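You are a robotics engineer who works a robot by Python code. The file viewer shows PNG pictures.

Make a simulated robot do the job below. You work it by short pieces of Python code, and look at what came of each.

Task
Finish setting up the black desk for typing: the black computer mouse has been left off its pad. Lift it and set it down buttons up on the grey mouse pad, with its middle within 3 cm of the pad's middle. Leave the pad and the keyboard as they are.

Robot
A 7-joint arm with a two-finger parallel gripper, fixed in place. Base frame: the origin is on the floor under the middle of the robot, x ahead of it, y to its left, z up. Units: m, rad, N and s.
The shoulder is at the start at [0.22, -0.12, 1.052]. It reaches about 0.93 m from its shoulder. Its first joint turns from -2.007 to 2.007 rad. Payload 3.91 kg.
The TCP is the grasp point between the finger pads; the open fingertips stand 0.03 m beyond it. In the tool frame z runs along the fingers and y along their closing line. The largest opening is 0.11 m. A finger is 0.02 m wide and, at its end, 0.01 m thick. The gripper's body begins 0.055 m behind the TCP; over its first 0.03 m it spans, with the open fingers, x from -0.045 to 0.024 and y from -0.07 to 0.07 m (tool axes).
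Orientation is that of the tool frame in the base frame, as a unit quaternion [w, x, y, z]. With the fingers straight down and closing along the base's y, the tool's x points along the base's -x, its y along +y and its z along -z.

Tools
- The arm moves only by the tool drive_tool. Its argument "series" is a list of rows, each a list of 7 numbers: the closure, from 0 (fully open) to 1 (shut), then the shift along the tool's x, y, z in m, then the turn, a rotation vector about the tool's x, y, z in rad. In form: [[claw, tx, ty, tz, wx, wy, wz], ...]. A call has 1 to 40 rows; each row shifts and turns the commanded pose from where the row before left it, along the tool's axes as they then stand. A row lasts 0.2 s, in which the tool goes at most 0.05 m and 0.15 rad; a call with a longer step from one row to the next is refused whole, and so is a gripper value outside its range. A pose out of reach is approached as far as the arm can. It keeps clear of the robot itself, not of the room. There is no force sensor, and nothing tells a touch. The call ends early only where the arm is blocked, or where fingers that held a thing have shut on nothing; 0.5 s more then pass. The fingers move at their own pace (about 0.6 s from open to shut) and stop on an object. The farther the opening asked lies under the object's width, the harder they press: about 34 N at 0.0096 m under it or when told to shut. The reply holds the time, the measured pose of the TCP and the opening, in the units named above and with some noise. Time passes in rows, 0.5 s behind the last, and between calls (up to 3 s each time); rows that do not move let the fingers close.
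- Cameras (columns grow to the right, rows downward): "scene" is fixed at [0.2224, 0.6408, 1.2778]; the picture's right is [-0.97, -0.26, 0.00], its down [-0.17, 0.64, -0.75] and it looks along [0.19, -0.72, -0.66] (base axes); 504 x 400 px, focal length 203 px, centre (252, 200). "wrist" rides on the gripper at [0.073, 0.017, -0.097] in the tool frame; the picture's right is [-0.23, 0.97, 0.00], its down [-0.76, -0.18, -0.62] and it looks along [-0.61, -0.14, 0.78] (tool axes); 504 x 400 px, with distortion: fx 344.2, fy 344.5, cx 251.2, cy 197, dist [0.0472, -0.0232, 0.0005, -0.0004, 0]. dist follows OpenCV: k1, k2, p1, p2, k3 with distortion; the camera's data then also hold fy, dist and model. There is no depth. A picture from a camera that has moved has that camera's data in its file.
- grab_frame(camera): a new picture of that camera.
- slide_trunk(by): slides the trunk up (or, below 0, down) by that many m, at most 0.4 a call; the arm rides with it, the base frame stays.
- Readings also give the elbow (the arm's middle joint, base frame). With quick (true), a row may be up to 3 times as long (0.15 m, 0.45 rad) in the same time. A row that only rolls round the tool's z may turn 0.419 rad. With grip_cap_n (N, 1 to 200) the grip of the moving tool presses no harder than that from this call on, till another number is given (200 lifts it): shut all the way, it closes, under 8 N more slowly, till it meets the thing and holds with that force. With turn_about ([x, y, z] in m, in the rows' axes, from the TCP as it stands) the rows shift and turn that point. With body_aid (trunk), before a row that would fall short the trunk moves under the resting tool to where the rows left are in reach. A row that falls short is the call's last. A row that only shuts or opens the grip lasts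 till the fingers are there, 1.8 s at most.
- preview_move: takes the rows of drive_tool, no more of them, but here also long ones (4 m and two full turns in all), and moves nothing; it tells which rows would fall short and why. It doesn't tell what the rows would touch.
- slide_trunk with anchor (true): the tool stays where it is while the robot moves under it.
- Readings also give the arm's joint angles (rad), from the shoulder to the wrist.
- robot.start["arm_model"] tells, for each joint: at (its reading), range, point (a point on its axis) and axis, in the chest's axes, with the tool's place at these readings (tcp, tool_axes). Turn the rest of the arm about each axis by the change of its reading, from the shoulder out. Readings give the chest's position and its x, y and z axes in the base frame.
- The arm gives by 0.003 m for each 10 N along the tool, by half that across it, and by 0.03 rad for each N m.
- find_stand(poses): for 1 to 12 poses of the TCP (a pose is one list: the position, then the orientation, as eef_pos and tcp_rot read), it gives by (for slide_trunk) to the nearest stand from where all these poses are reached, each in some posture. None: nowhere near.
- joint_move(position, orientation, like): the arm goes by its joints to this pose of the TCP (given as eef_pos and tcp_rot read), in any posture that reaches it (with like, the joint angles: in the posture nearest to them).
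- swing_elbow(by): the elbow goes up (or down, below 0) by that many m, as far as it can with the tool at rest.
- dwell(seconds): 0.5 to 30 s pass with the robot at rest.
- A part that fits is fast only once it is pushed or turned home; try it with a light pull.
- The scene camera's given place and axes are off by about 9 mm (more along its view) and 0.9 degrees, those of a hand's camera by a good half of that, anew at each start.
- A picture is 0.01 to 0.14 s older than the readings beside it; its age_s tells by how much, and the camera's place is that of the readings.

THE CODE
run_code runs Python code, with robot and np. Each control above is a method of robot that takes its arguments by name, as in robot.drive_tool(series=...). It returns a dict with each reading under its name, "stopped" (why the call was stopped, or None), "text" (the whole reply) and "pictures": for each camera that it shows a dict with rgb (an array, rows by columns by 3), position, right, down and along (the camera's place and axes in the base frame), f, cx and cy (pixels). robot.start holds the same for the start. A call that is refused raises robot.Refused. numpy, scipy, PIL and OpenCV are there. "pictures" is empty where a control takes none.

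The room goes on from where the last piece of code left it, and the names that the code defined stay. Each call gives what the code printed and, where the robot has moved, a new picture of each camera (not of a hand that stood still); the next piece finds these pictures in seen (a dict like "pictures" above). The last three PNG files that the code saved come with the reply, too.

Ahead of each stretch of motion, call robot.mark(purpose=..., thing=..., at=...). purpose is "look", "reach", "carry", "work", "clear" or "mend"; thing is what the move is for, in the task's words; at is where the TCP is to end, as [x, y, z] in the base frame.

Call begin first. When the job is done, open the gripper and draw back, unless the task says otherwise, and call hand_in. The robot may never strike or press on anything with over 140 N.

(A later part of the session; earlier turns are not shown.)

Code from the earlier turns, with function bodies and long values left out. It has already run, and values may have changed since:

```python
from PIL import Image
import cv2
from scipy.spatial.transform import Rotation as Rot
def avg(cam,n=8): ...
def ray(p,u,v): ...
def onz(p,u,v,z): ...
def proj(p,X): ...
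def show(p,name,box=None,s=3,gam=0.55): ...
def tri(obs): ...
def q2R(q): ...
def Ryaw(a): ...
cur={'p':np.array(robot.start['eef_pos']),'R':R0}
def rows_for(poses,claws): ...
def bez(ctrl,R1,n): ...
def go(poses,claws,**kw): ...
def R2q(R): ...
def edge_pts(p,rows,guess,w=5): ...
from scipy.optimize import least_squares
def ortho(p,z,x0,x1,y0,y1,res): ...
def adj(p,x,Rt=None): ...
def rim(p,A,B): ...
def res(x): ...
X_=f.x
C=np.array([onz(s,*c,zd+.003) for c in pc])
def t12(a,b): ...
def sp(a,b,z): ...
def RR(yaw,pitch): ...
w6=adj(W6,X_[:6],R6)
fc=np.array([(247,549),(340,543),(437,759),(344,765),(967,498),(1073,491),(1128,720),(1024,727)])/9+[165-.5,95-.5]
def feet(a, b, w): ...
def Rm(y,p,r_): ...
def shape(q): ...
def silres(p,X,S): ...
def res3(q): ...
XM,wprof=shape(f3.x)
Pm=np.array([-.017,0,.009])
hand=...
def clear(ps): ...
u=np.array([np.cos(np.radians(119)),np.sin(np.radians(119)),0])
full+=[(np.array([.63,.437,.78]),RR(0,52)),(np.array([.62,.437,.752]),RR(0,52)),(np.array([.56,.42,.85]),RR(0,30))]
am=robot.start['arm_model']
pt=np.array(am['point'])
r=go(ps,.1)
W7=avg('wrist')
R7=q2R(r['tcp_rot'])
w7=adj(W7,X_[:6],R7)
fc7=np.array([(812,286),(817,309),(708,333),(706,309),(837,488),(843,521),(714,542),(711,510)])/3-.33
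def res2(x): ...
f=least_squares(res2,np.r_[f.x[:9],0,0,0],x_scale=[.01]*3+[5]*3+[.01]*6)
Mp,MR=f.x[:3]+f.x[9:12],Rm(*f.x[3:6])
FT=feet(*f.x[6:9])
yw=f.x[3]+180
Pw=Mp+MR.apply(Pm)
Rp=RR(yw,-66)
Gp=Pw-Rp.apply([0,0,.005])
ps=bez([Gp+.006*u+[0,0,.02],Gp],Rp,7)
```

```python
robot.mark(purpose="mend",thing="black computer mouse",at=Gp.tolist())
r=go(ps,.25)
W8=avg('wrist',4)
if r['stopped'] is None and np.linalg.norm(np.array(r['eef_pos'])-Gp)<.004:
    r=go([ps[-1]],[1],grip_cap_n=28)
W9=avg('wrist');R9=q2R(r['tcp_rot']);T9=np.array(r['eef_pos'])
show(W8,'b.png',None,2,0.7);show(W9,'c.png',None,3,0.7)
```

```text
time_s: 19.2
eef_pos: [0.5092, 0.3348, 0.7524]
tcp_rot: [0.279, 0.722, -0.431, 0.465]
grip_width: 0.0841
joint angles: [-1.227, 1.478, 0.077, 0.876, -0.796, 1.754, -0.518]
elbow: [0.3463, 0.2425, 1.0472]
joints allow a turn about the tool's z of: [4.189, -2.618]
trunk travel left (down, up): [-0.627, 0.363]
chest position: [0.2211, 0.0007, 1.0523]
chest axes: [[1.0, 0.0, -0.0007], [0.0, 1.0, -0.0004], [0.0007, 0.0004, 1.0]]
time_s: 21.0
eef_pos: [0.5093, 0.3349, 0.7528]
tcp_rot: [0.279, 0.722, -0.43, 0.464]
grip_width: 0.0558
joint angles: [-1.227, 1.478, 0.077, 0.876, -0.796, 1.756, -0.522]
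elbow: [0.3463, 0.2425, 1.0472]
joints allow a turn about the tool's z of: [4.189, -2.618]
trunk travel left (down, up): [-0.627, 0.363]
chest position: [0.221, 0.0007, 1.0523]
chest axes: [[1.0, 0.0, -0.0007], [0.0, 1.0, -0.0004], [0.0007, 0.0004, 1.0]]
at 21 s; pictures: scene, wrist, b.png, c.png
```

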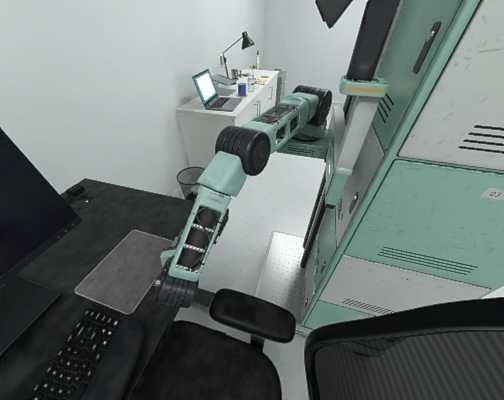

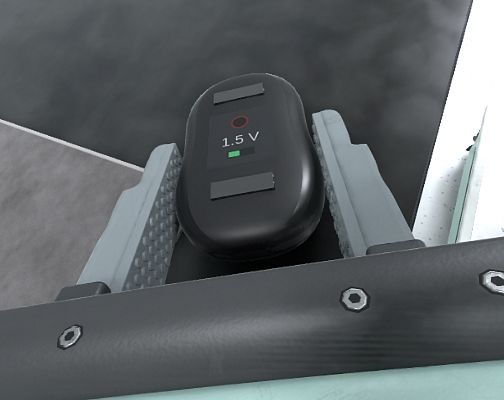

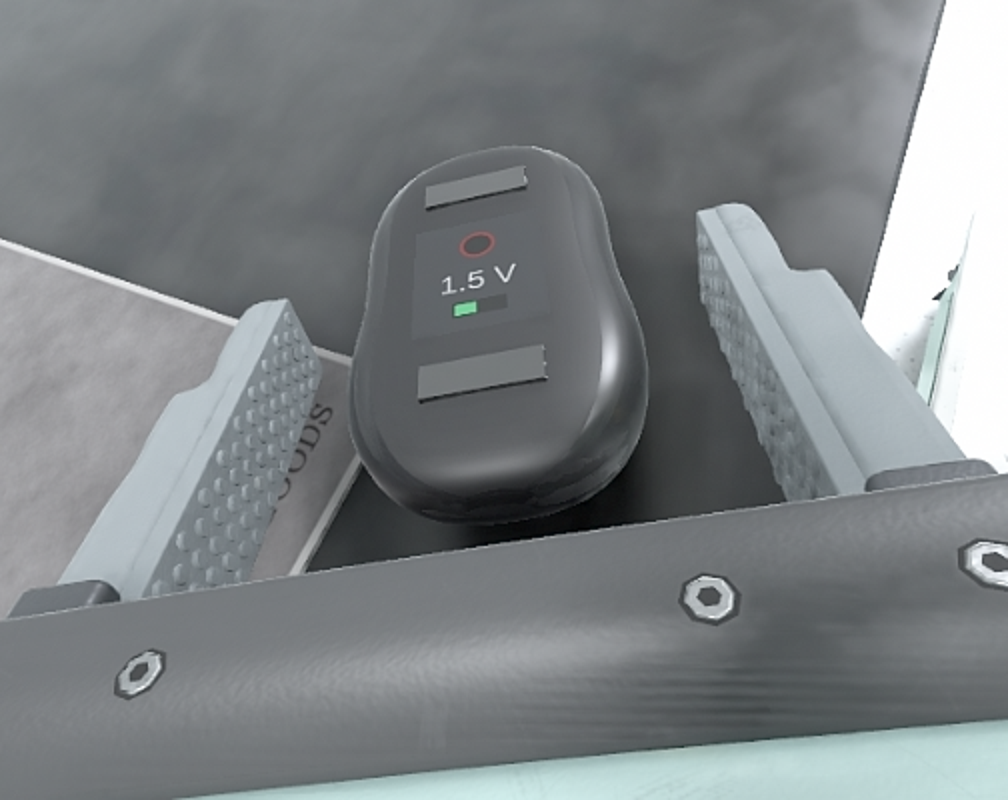

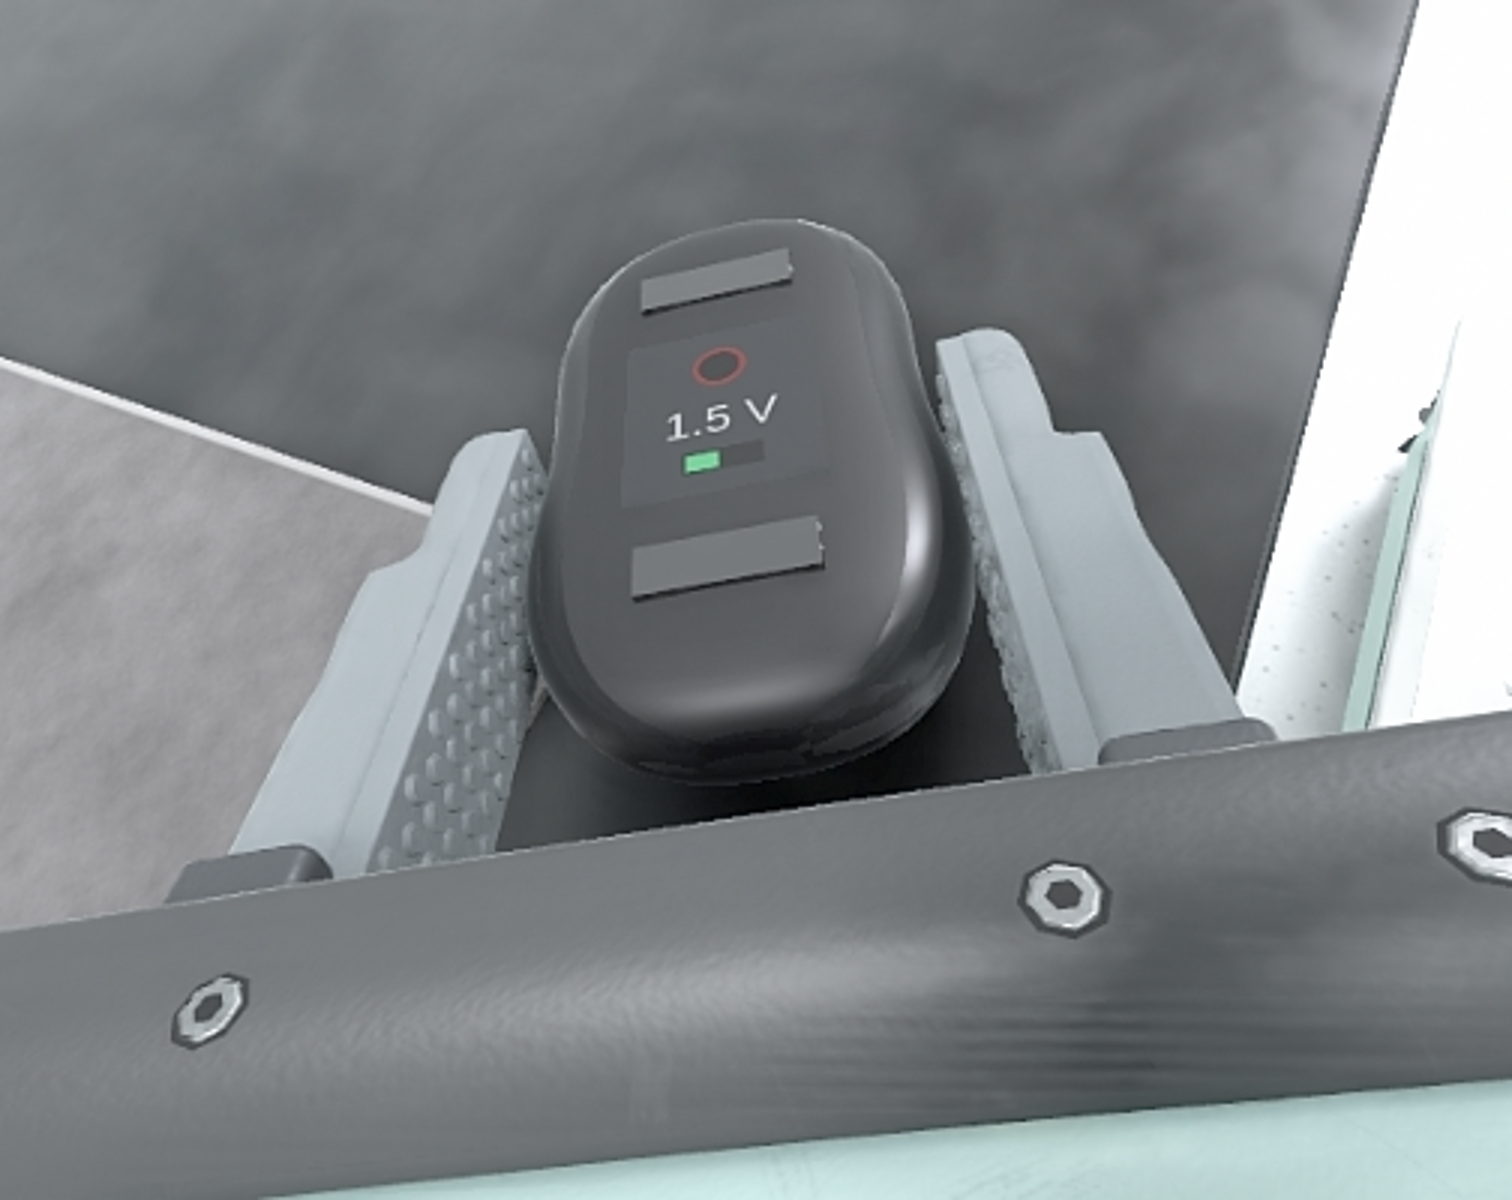

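```python
Xt=R9.inv().apply(Mp+MR.apply(XM)-T9)   # mouse surface in tool frame
hand['mouse']=Xt[::3]
E=np.array([.644,.437,.795]);n=27
vel=np.minimum(1,np.minimum((np.arange(n)+.5)/5,(n-np.arange(n)-.5)/4));ss=np.cumsum(vel)/vel.sum()
ps=[(Gp+[0,0,.005],Rp),(Gp+[0,0,.014],Rp)]
for i,t in enumerate(ss):
    p=Gp*(1-t)+E*t;p[2]=(Gp[2]+.022)*(1-t)+E[2]*t+.028*np.sin(np.pi*t)
    ps.append((p,RR(yw*(1-t),-66+118*t)))
clear(ps);print([round((p+R.apply(Xt))[:,2].min()-.725,3) for p,R in ps])
pv=robot.preview_move(series=rows_for(ps,[1]*len(ps)))['text'];print(pv)
if 'every row' in pv:
    robot.mark(purpose="mend",thing="black computer mouse",at=E.tolist())
    r=go(ps,1)
    W10=avg('wrist');S10=avg('scene');R10=q2R(r['tcp_rot']);T10=np.array(r['eef_pos'])
    show(W10,'c.png',None,3,0.7);show(S10,'b.png',(70,200,200,320),8,.7)
```

```text
tips 0.0147 body 0.0173 back 0.0265 cam 0.0578 mouse 0.0066 steps 0.009 0.13
[np.float64(0.004), np.float64(0.013), np.float64(0.021), np.float64(0.022), np.float64(0.024), np.float64(0.026), np.float64(0.028), np.float64(0.03), np.float64(0.03), np.float64(0.03), np.float64(0.029), np.float64(0.028), np.float64(0.028), np.float64(0.027), np.float64(0.026), np.float64(0.025), np.float64(0.023), np.float64(0.022), np.float64(0.021), np.float64(0.02), np.float64(0.019), np.float64(0.018), np.float64(0.017), np.float64(0.016), np.float64(0.016), np.float64(0.016), np.float64(0.016), np.float64(0.016), np.float64(0.016)]
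every row is in reach
time_s: 27.2
eef_pos: [0.6452, 0.4386, 0.7949]
tcp_rot: [0.437, 0.0, 0.899, 0.001]
grip_width: 0.0558
joint angles: [-1.571, 1.391, -0.857, 1.248, -0.133, 0.429, 1.557]
elbow: [0.2472, 0.2618, 1.0945]
joints allow a turn about the tool's z of: [2.094, -5.236]
trunk travel left (down, up): [-0.627, 0.363]
chest position: [0.221, 0.0007, 1.0526]
chest axes: [[1.0, 0.0001, -0.0007], [-0.0001, 1.0, -0.0005], [0.0007, 0.0005, 1.0]]
at 27 s; pictures: scene, wrist, c.png, b.png
```

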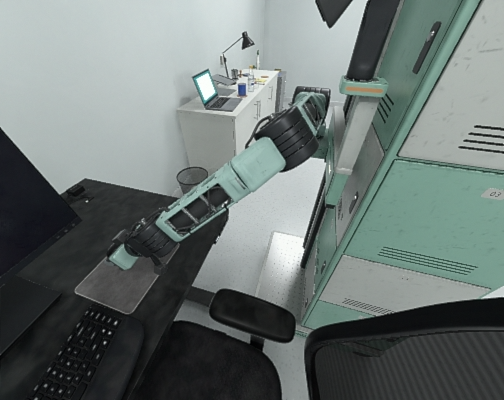

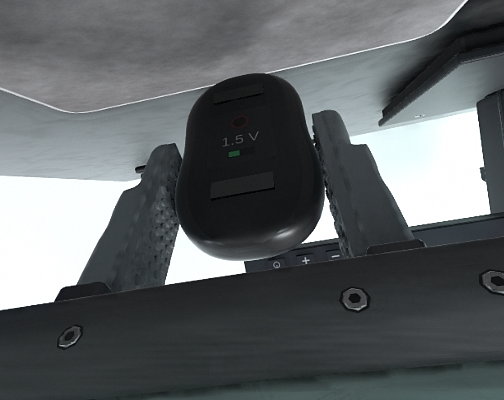

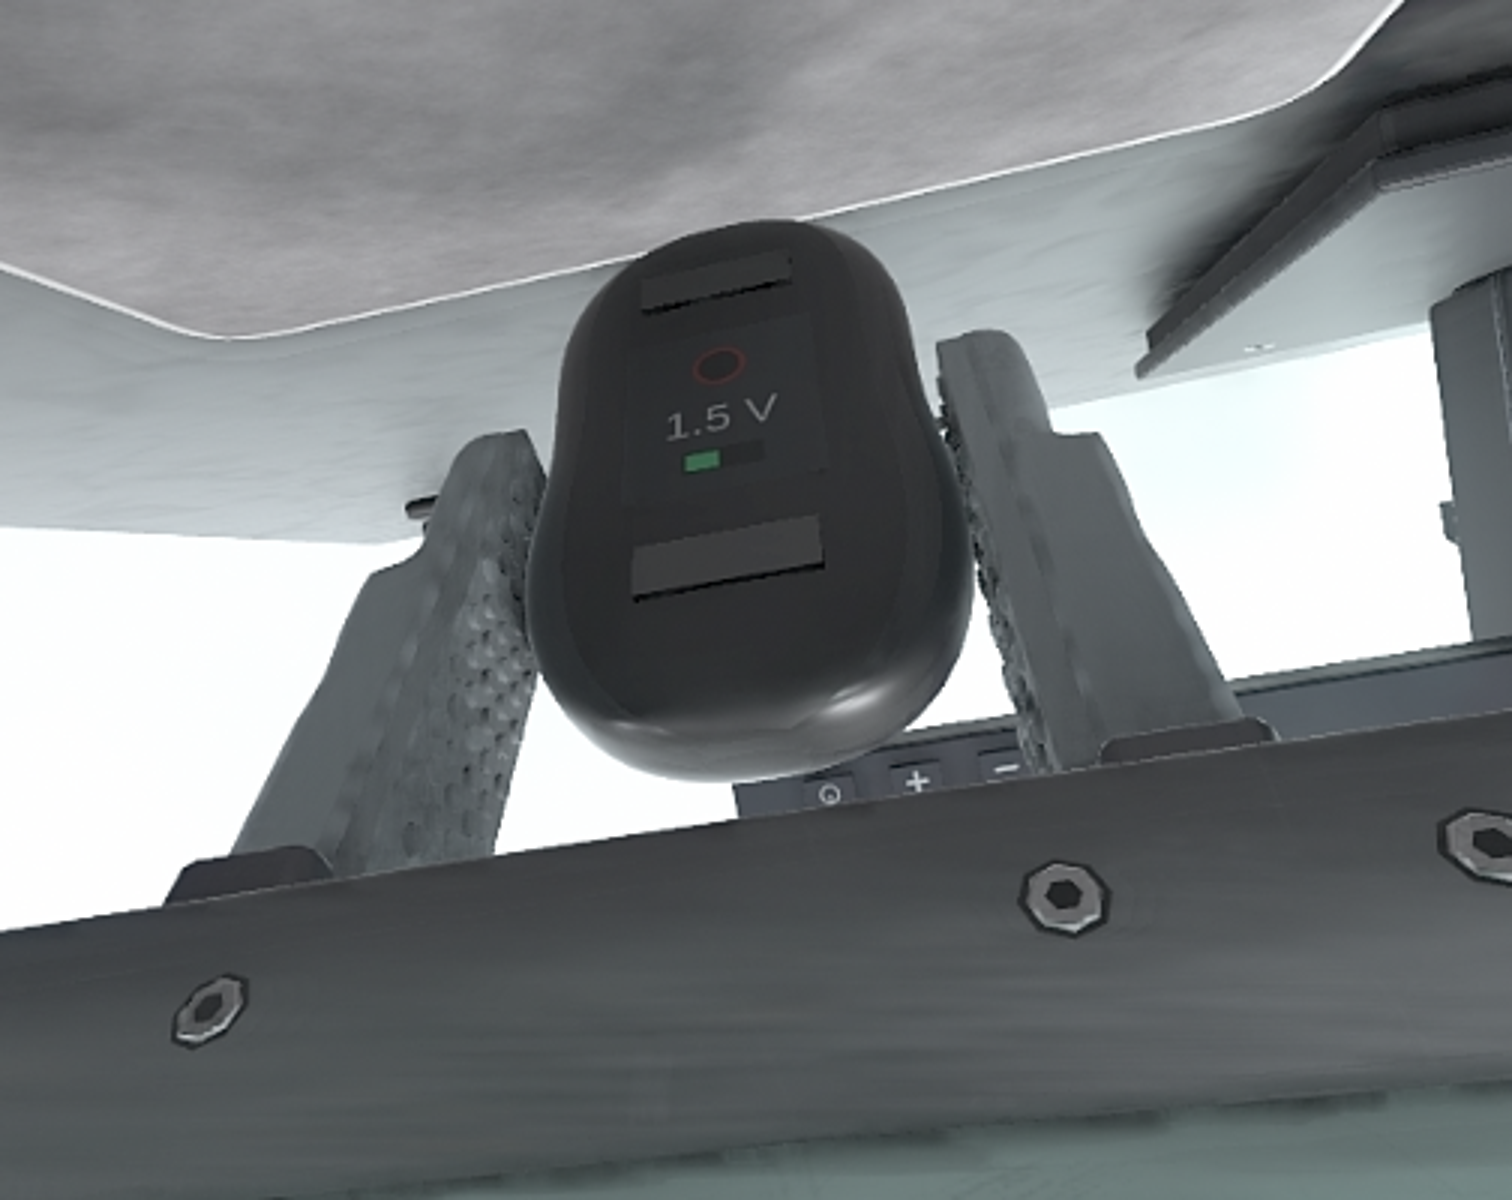

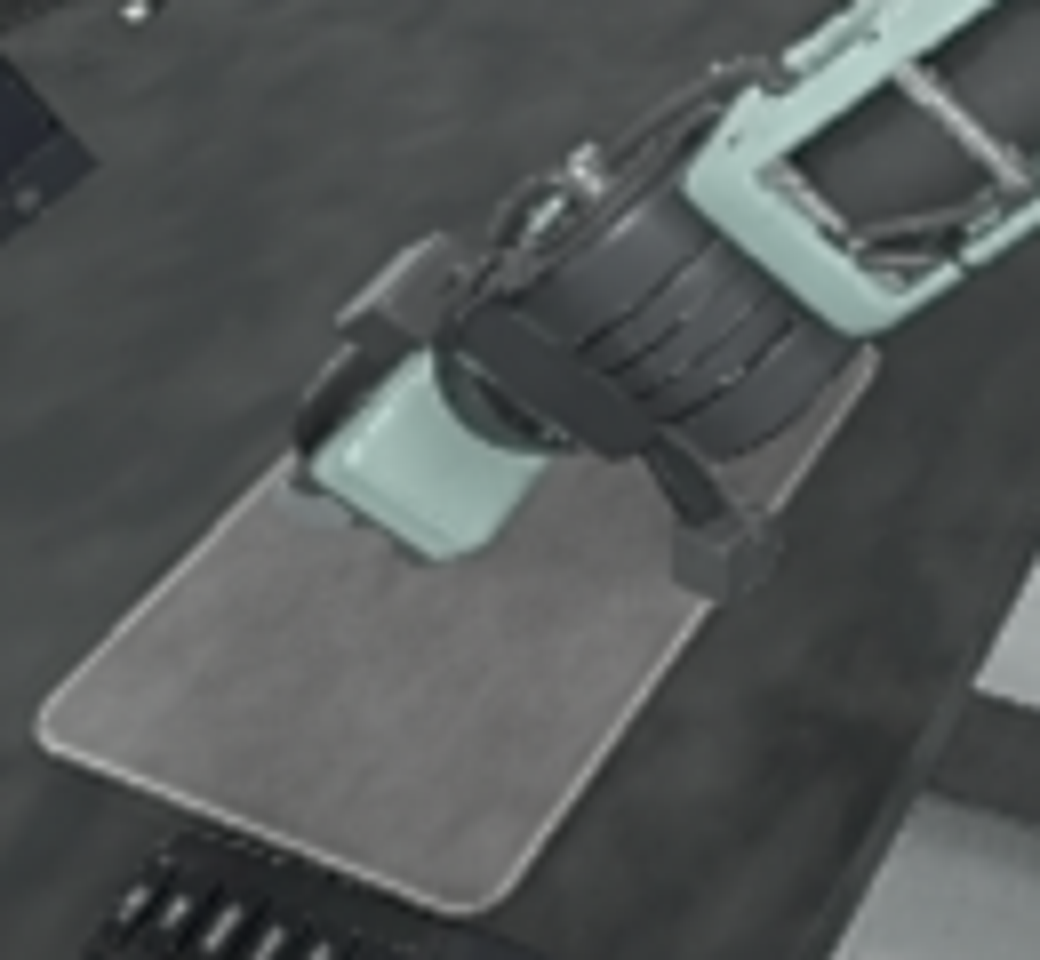

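```python
w10=adj(W10,X_[:6],R10)
for z in [.722,.724,.726,.728]: print(z,[onz(w10,a/3-.33,b/3-.33,z).round(3)[:2] for a,b in [(5,268),(150,321),(300,329),(600,266),(850,207),(1200,127),(1395,8)]])
# arc
prof=XM[np.abs(XM[:,1])<.004];prof=np.vstack([prof,FT])
zp=.7245
def Pof(psi):
    Y=Rot.from_euler('y',psi,degrees=True).apply(prof-Pm);i=Y[:,2].argmin();return -Y[i,2],Rot.from_euler('y',psi,degrees=True).apply(np.array([.042,0,.004])-Pm)[0]
for psi in [51,45,40,30,25,20,15,0]: print(psi,np.round(Pof(psi),4))
```

```text
0.722 [array([0.679, 0.324]), array([0.713, 0.323]), array([0.736, 0.34 ]), array([0.739, 0.407]), array([0.74 , 0.461]), array([0.743, 0.531]), array([0.71 , 0.552])]
0.724 [array([0.675, 0.328]), array([0.708, 0.326]), array([0.73 , 0.343]), array([0.734, 0.409]), array([0.734, 0.461]), array([0.737, 0.529]), array([0.705, 0.549])]
0.726 [array([0.67 , 0.331]), array([0.703, 0.33 ]), array([0.724, 0.347]), array([0.728, 0.41 ]), array([0.728, 0.461]), array([0.731, 0.527]), array([0.7  , 0.547])]
0.728 [array([0.666, 0.335]), array([0.698, 0.333]), array([0.719, 0.35 ]), array([0.722, 0.411]), array([0.722, 0.461]), array([0.725, 0.525]), array([0.695, 0.544])]
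51 [0.0503 0.0332]
45 [0.0463 0.0382]
40 [0.0427 0.042 ]
30 [0.0345 0.0486]
25 [0.03   0.0514]
20 [0.0254 0.0537]
15 [0.0207 0.0557]
0 [0.009 0.059]
at 27 s; pictures: none, as the robot has not moved
```

```python
Rl=RR(0,52);off=np.array([-.001,-.0015,0])
def tcp_at(psi):
    h,d=Pof(psi);return np.array([.682-d,.4375,zp+h])-Rl.apply([0,0,.005])+off
a0=tcp_at(51)
ps=[(E*.7+a0*.3,Rl),(E*.3+a0*.7,Rl)]+[(tcp_at(p),Rl) for p in [51,46,41,36,31,27,23.5,21.5]]
hand.pop('mouse');clear(ps);print(ps[-1][0])
robot.mark(purpose="carry",thing="black computer mouse",at=ps[-1][0].tolist())
r=go(ps,1,grip_cap_n=10)
W11=avg('wrist');S11=avg('scene')
show(W11,'c.png',None,3,0.6);show(S11,'b.png',(70,200,200,320),8,.7)
```

```text
tips 0.006 body 0.0473 back 0.0664 cam 0.0172 steps 0.007 0.0
[0.62399782 0.436      0.75439222]
time_s: 29.5
eef_pos: [0.6242, 0.4364, 0.7546]
tcp_rot: [0.438, -0.002, 0.899, 0.002]
grip_width: 0.056
joint angles: [-1.613, 1.47, -0.867, 1.248, -0.108, 0.414, 1.62]
elbow: [0.2342, 0.2624, 1.066]
joints allow a turn about the tool's z of: [1.92, -5.236]
trunk travel left (down, up): [-0.627, 0.363]
chest position: [0.221, 0.0007, 1.0526]
chest axes: [[1.0, 0.0, -0.0006], [0.0, 1.0, -0.0004], [0.0006, 0.0004, 1.0]]
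at 30 s; pictures: scene, wrist, c.png, b.png
```

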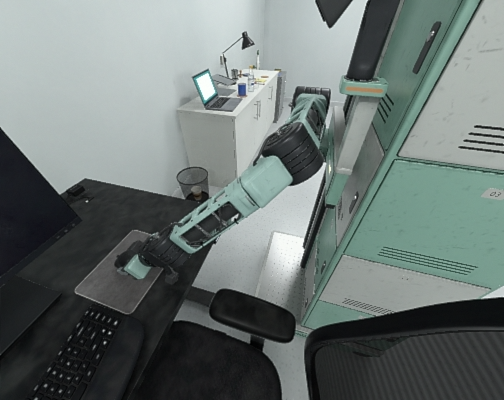

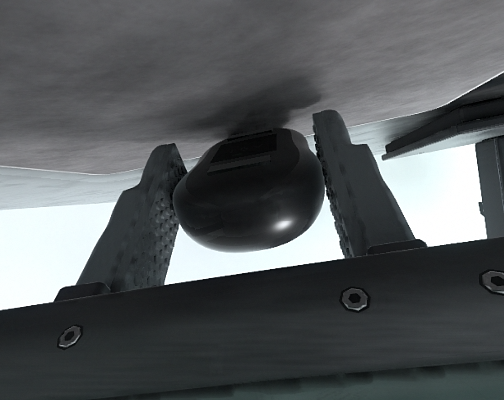

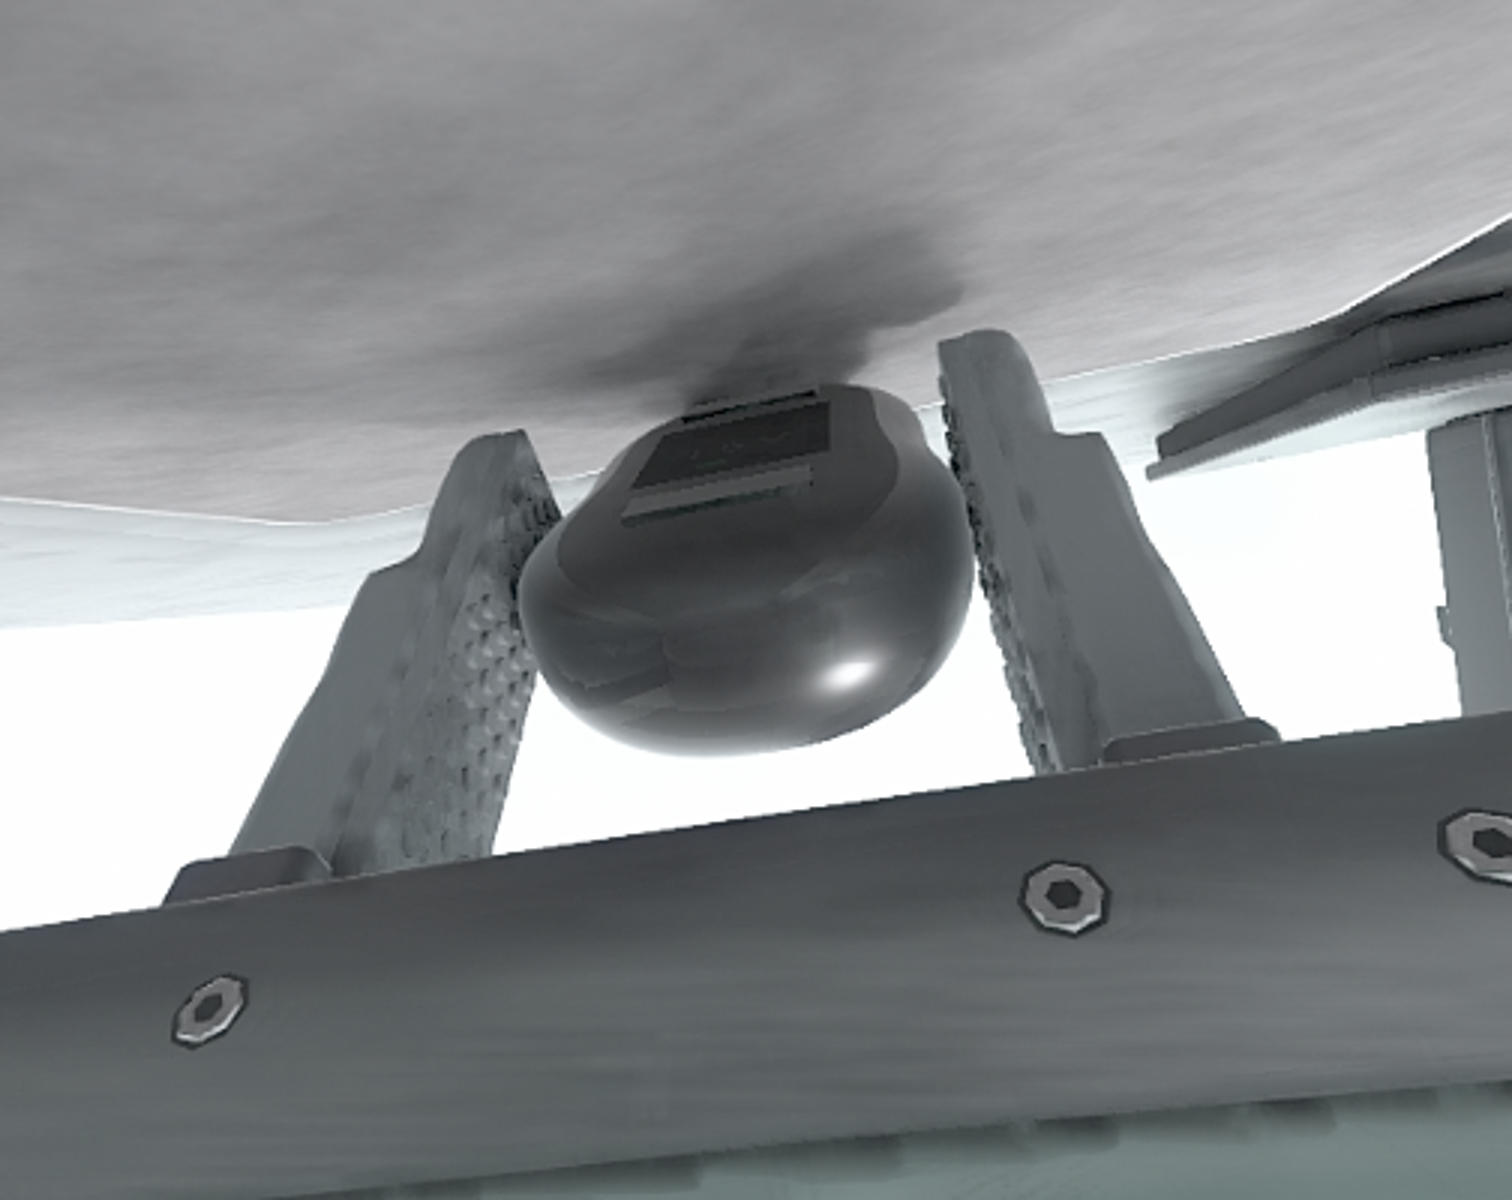

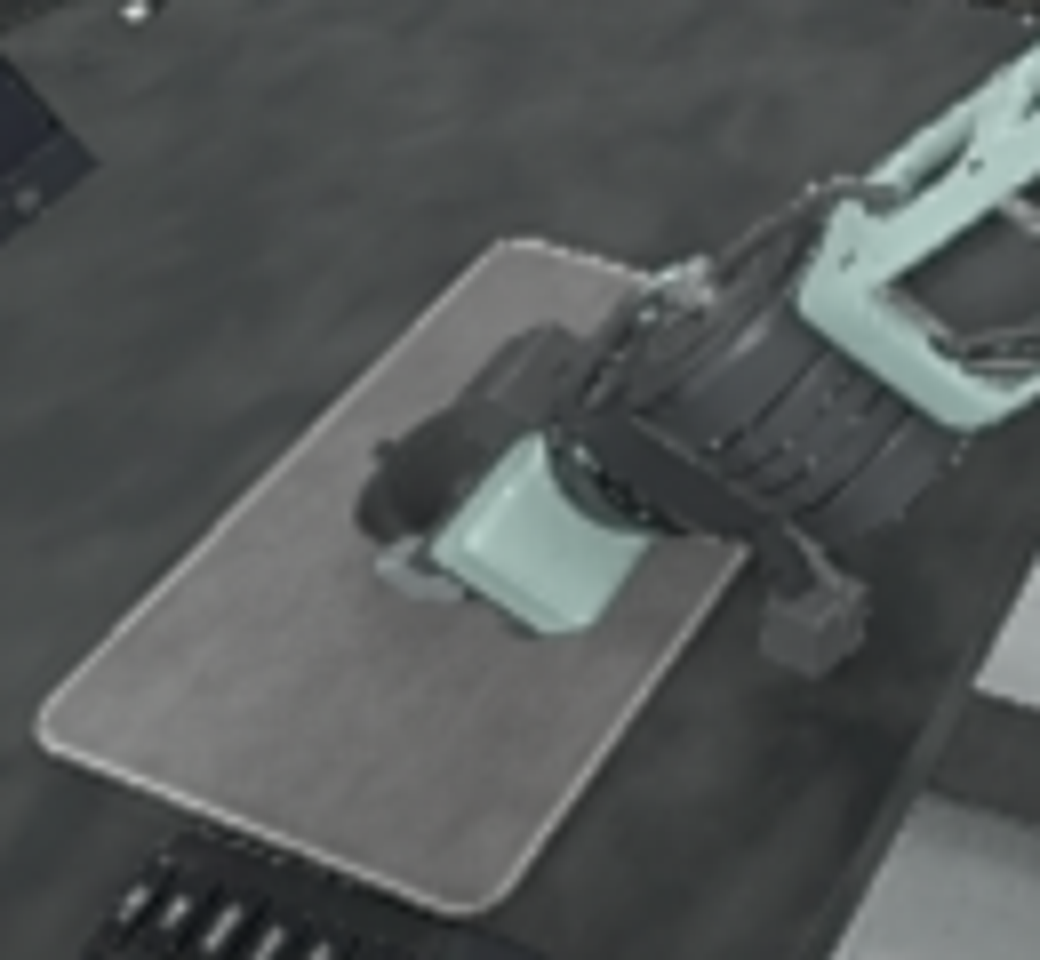

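```python
Out=np.array([.545,.40,.89])
robot.mark(purpose="clear",thing="black computer mouse",at=Out.tolist())
r=go([ps[-1]]*3,[.48,.44,.2])
```

```text
time_s: 30.9
eef_pos: [0.6246, 0.4381, 0.7553]
tcp_rot: [0.437, -0.002, 0.899, 0.002]
grip_width: 0.0879
joint angles: [-1.609, 1.468, -0.866, 1.248, -0.11, 0.415, 1.616]
elbow: [0.2357, 0.2635, 1.0677]
joints allow a turn about the tool's z of: [1.92, -5.236]
trunk travel left (down, up): [-0.627, 0.363]
chest position: [0.221, 0.0007, 1.0526]
chest axes: [[1.0, 0.0, -0.0006], [0.0, 1.0, -0.0004], [0.0006, 0.0004, 1.0]]
at 31 s; pictures: scene, wrist
```

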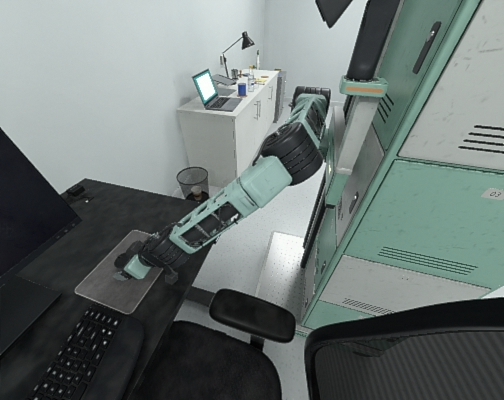

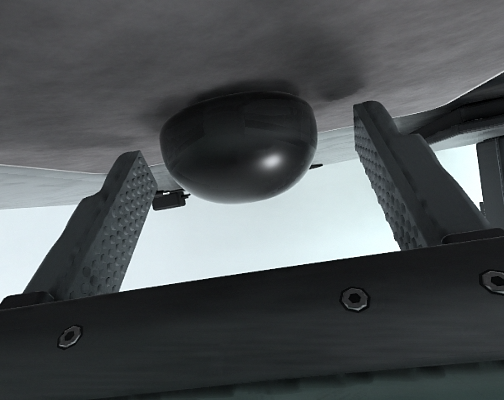

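```python
Out=np.array([.53,.39,.90])
ps=bez([cur['p']+[-.03,0,.07],cur['p']+[-.05,0,.10],Out],RR(12,15),9);clear(ps)
pv=robot.preview_move(series=rows_for(ps,[0]*9))['text'];print(pv)
robot.mark(purpose="clear",thing="black computer mouse",at=Out.tolist())
r=go(ps,0)
W12=avg('wrist');S12=avg('scene');w12=adj(W12,X_[:6],q2R(r['tcp_rot']));s12=adj(S12,X_[6:12])
def overlay(p,name,sc,box=None):
    a=cv2.resize((255*(p['rgb']/255)**.7).astype(np.uint8),None,fx=sc,fy=sc,interpolation=cv2.INTER_CUBIC)
    U=(proj(p,XM+[.641,.437,zp])+.5)*sc;cv2.polylines(a,[cv2.convexHull(U.astype(np.int32))],True,(255,0,0),1)
    cv2.polylines(a,[((proj(p,C)+.5)*sc).astype(np.int32)],True,(0,255,0),1)
    im=Image.fromarray(a);(im.crop([b*sc for b in box]) if box else im).save(name)
overlay(w12,'c.png',3);overlay(s12,'b.png',5,(0,170,240,400))
```

```text
tips 0.0114 body 0.0543 back 0.0742 cam 0.0257 steps 0.031 0.112
every row is in reach
time_s: 33.2
eef_pos: [0.5306, 0.3902, 0.8993]
tcp_rot: [0.129, -0.105, 0.986, 0.017]
grip_width: 0.1097
joint angles: [-1.26, 0.77, -0.25, 1.574, -0.04, 0.639, 0.909]
elbow: [0.3196, 0.1591, 1.2961]
joints allow a turn about the tool's z of: [0.524, -4.712]
trunk travel left (down, up): [-0.627, 0.363]
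chest position: [0.2211, 0.0005, 1.0526]
chest axes: [[1.0, 0.0, -0.0007], [0.0, 1.0, -0.0003], [0.0007, 0.0003, 1.0]]
at 33 s; pictures: scene, wrist, c.png, b.png
```

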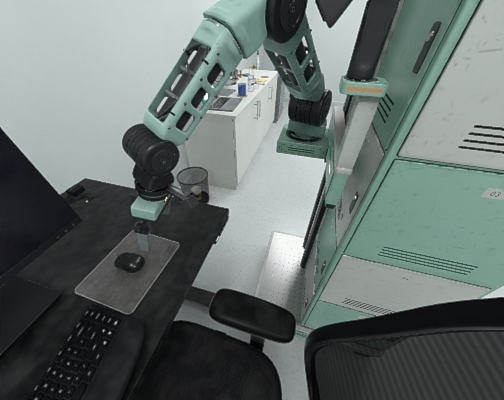

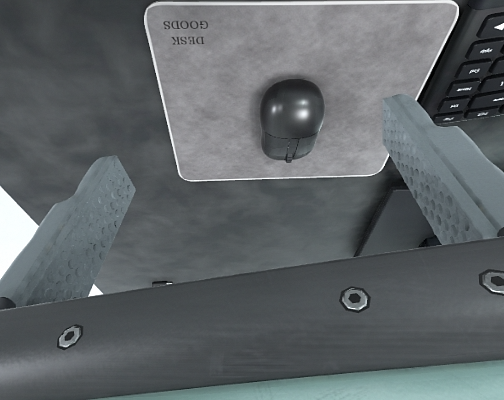

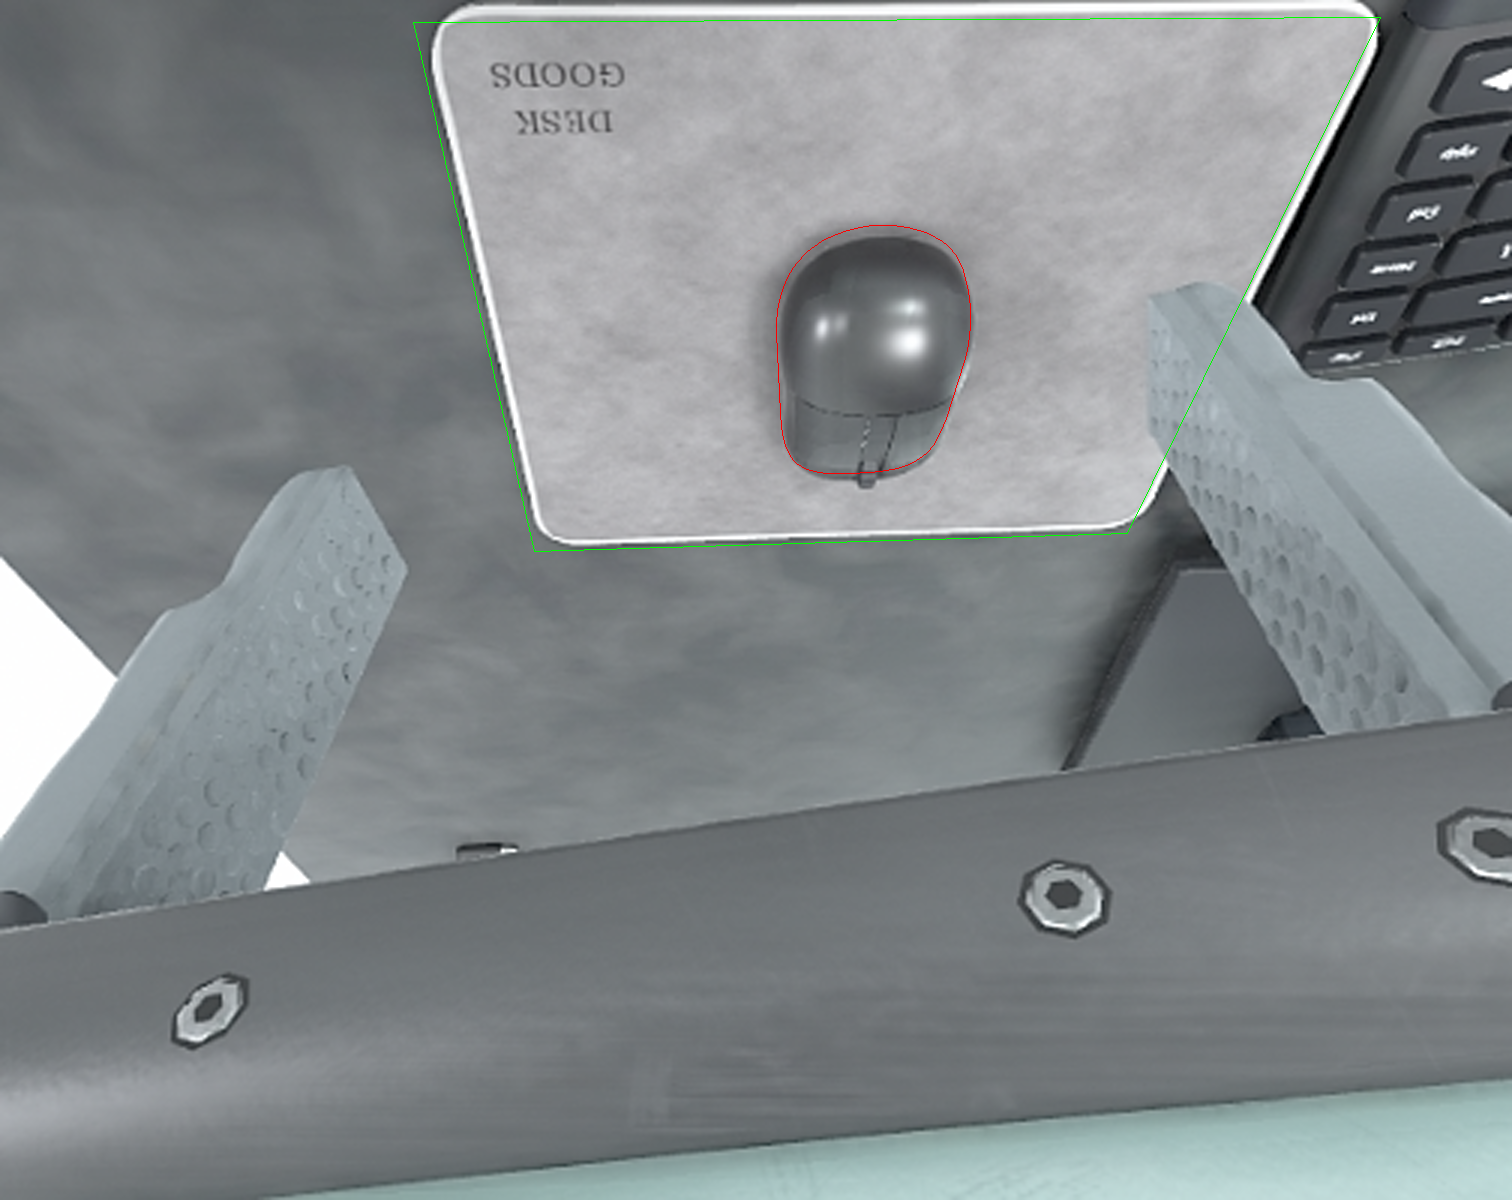

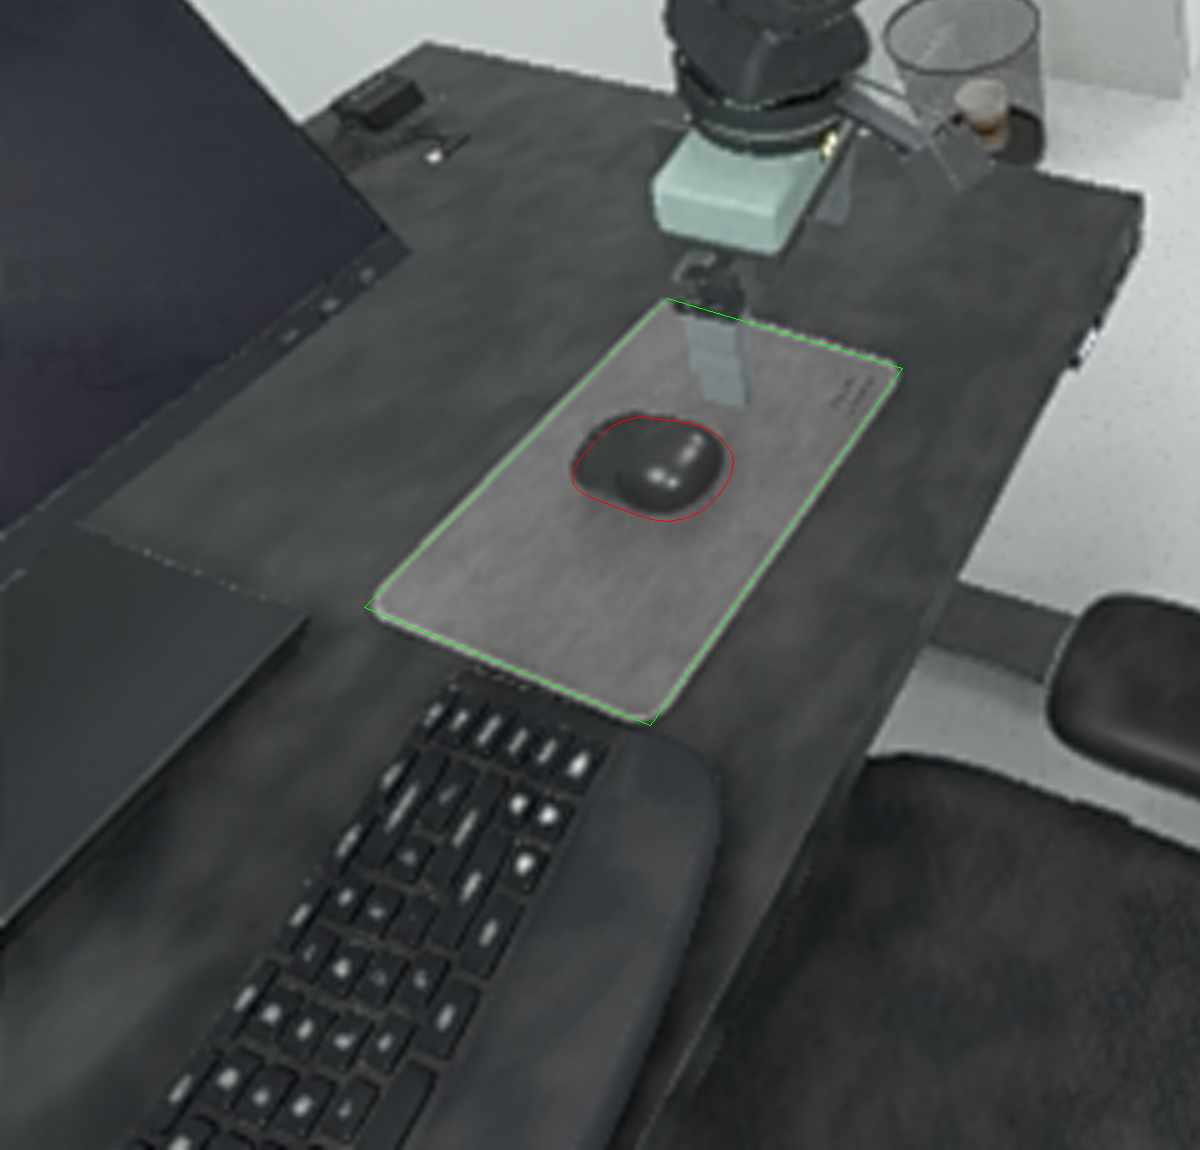

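Request:
hand_in()

```text
Handed in.
```

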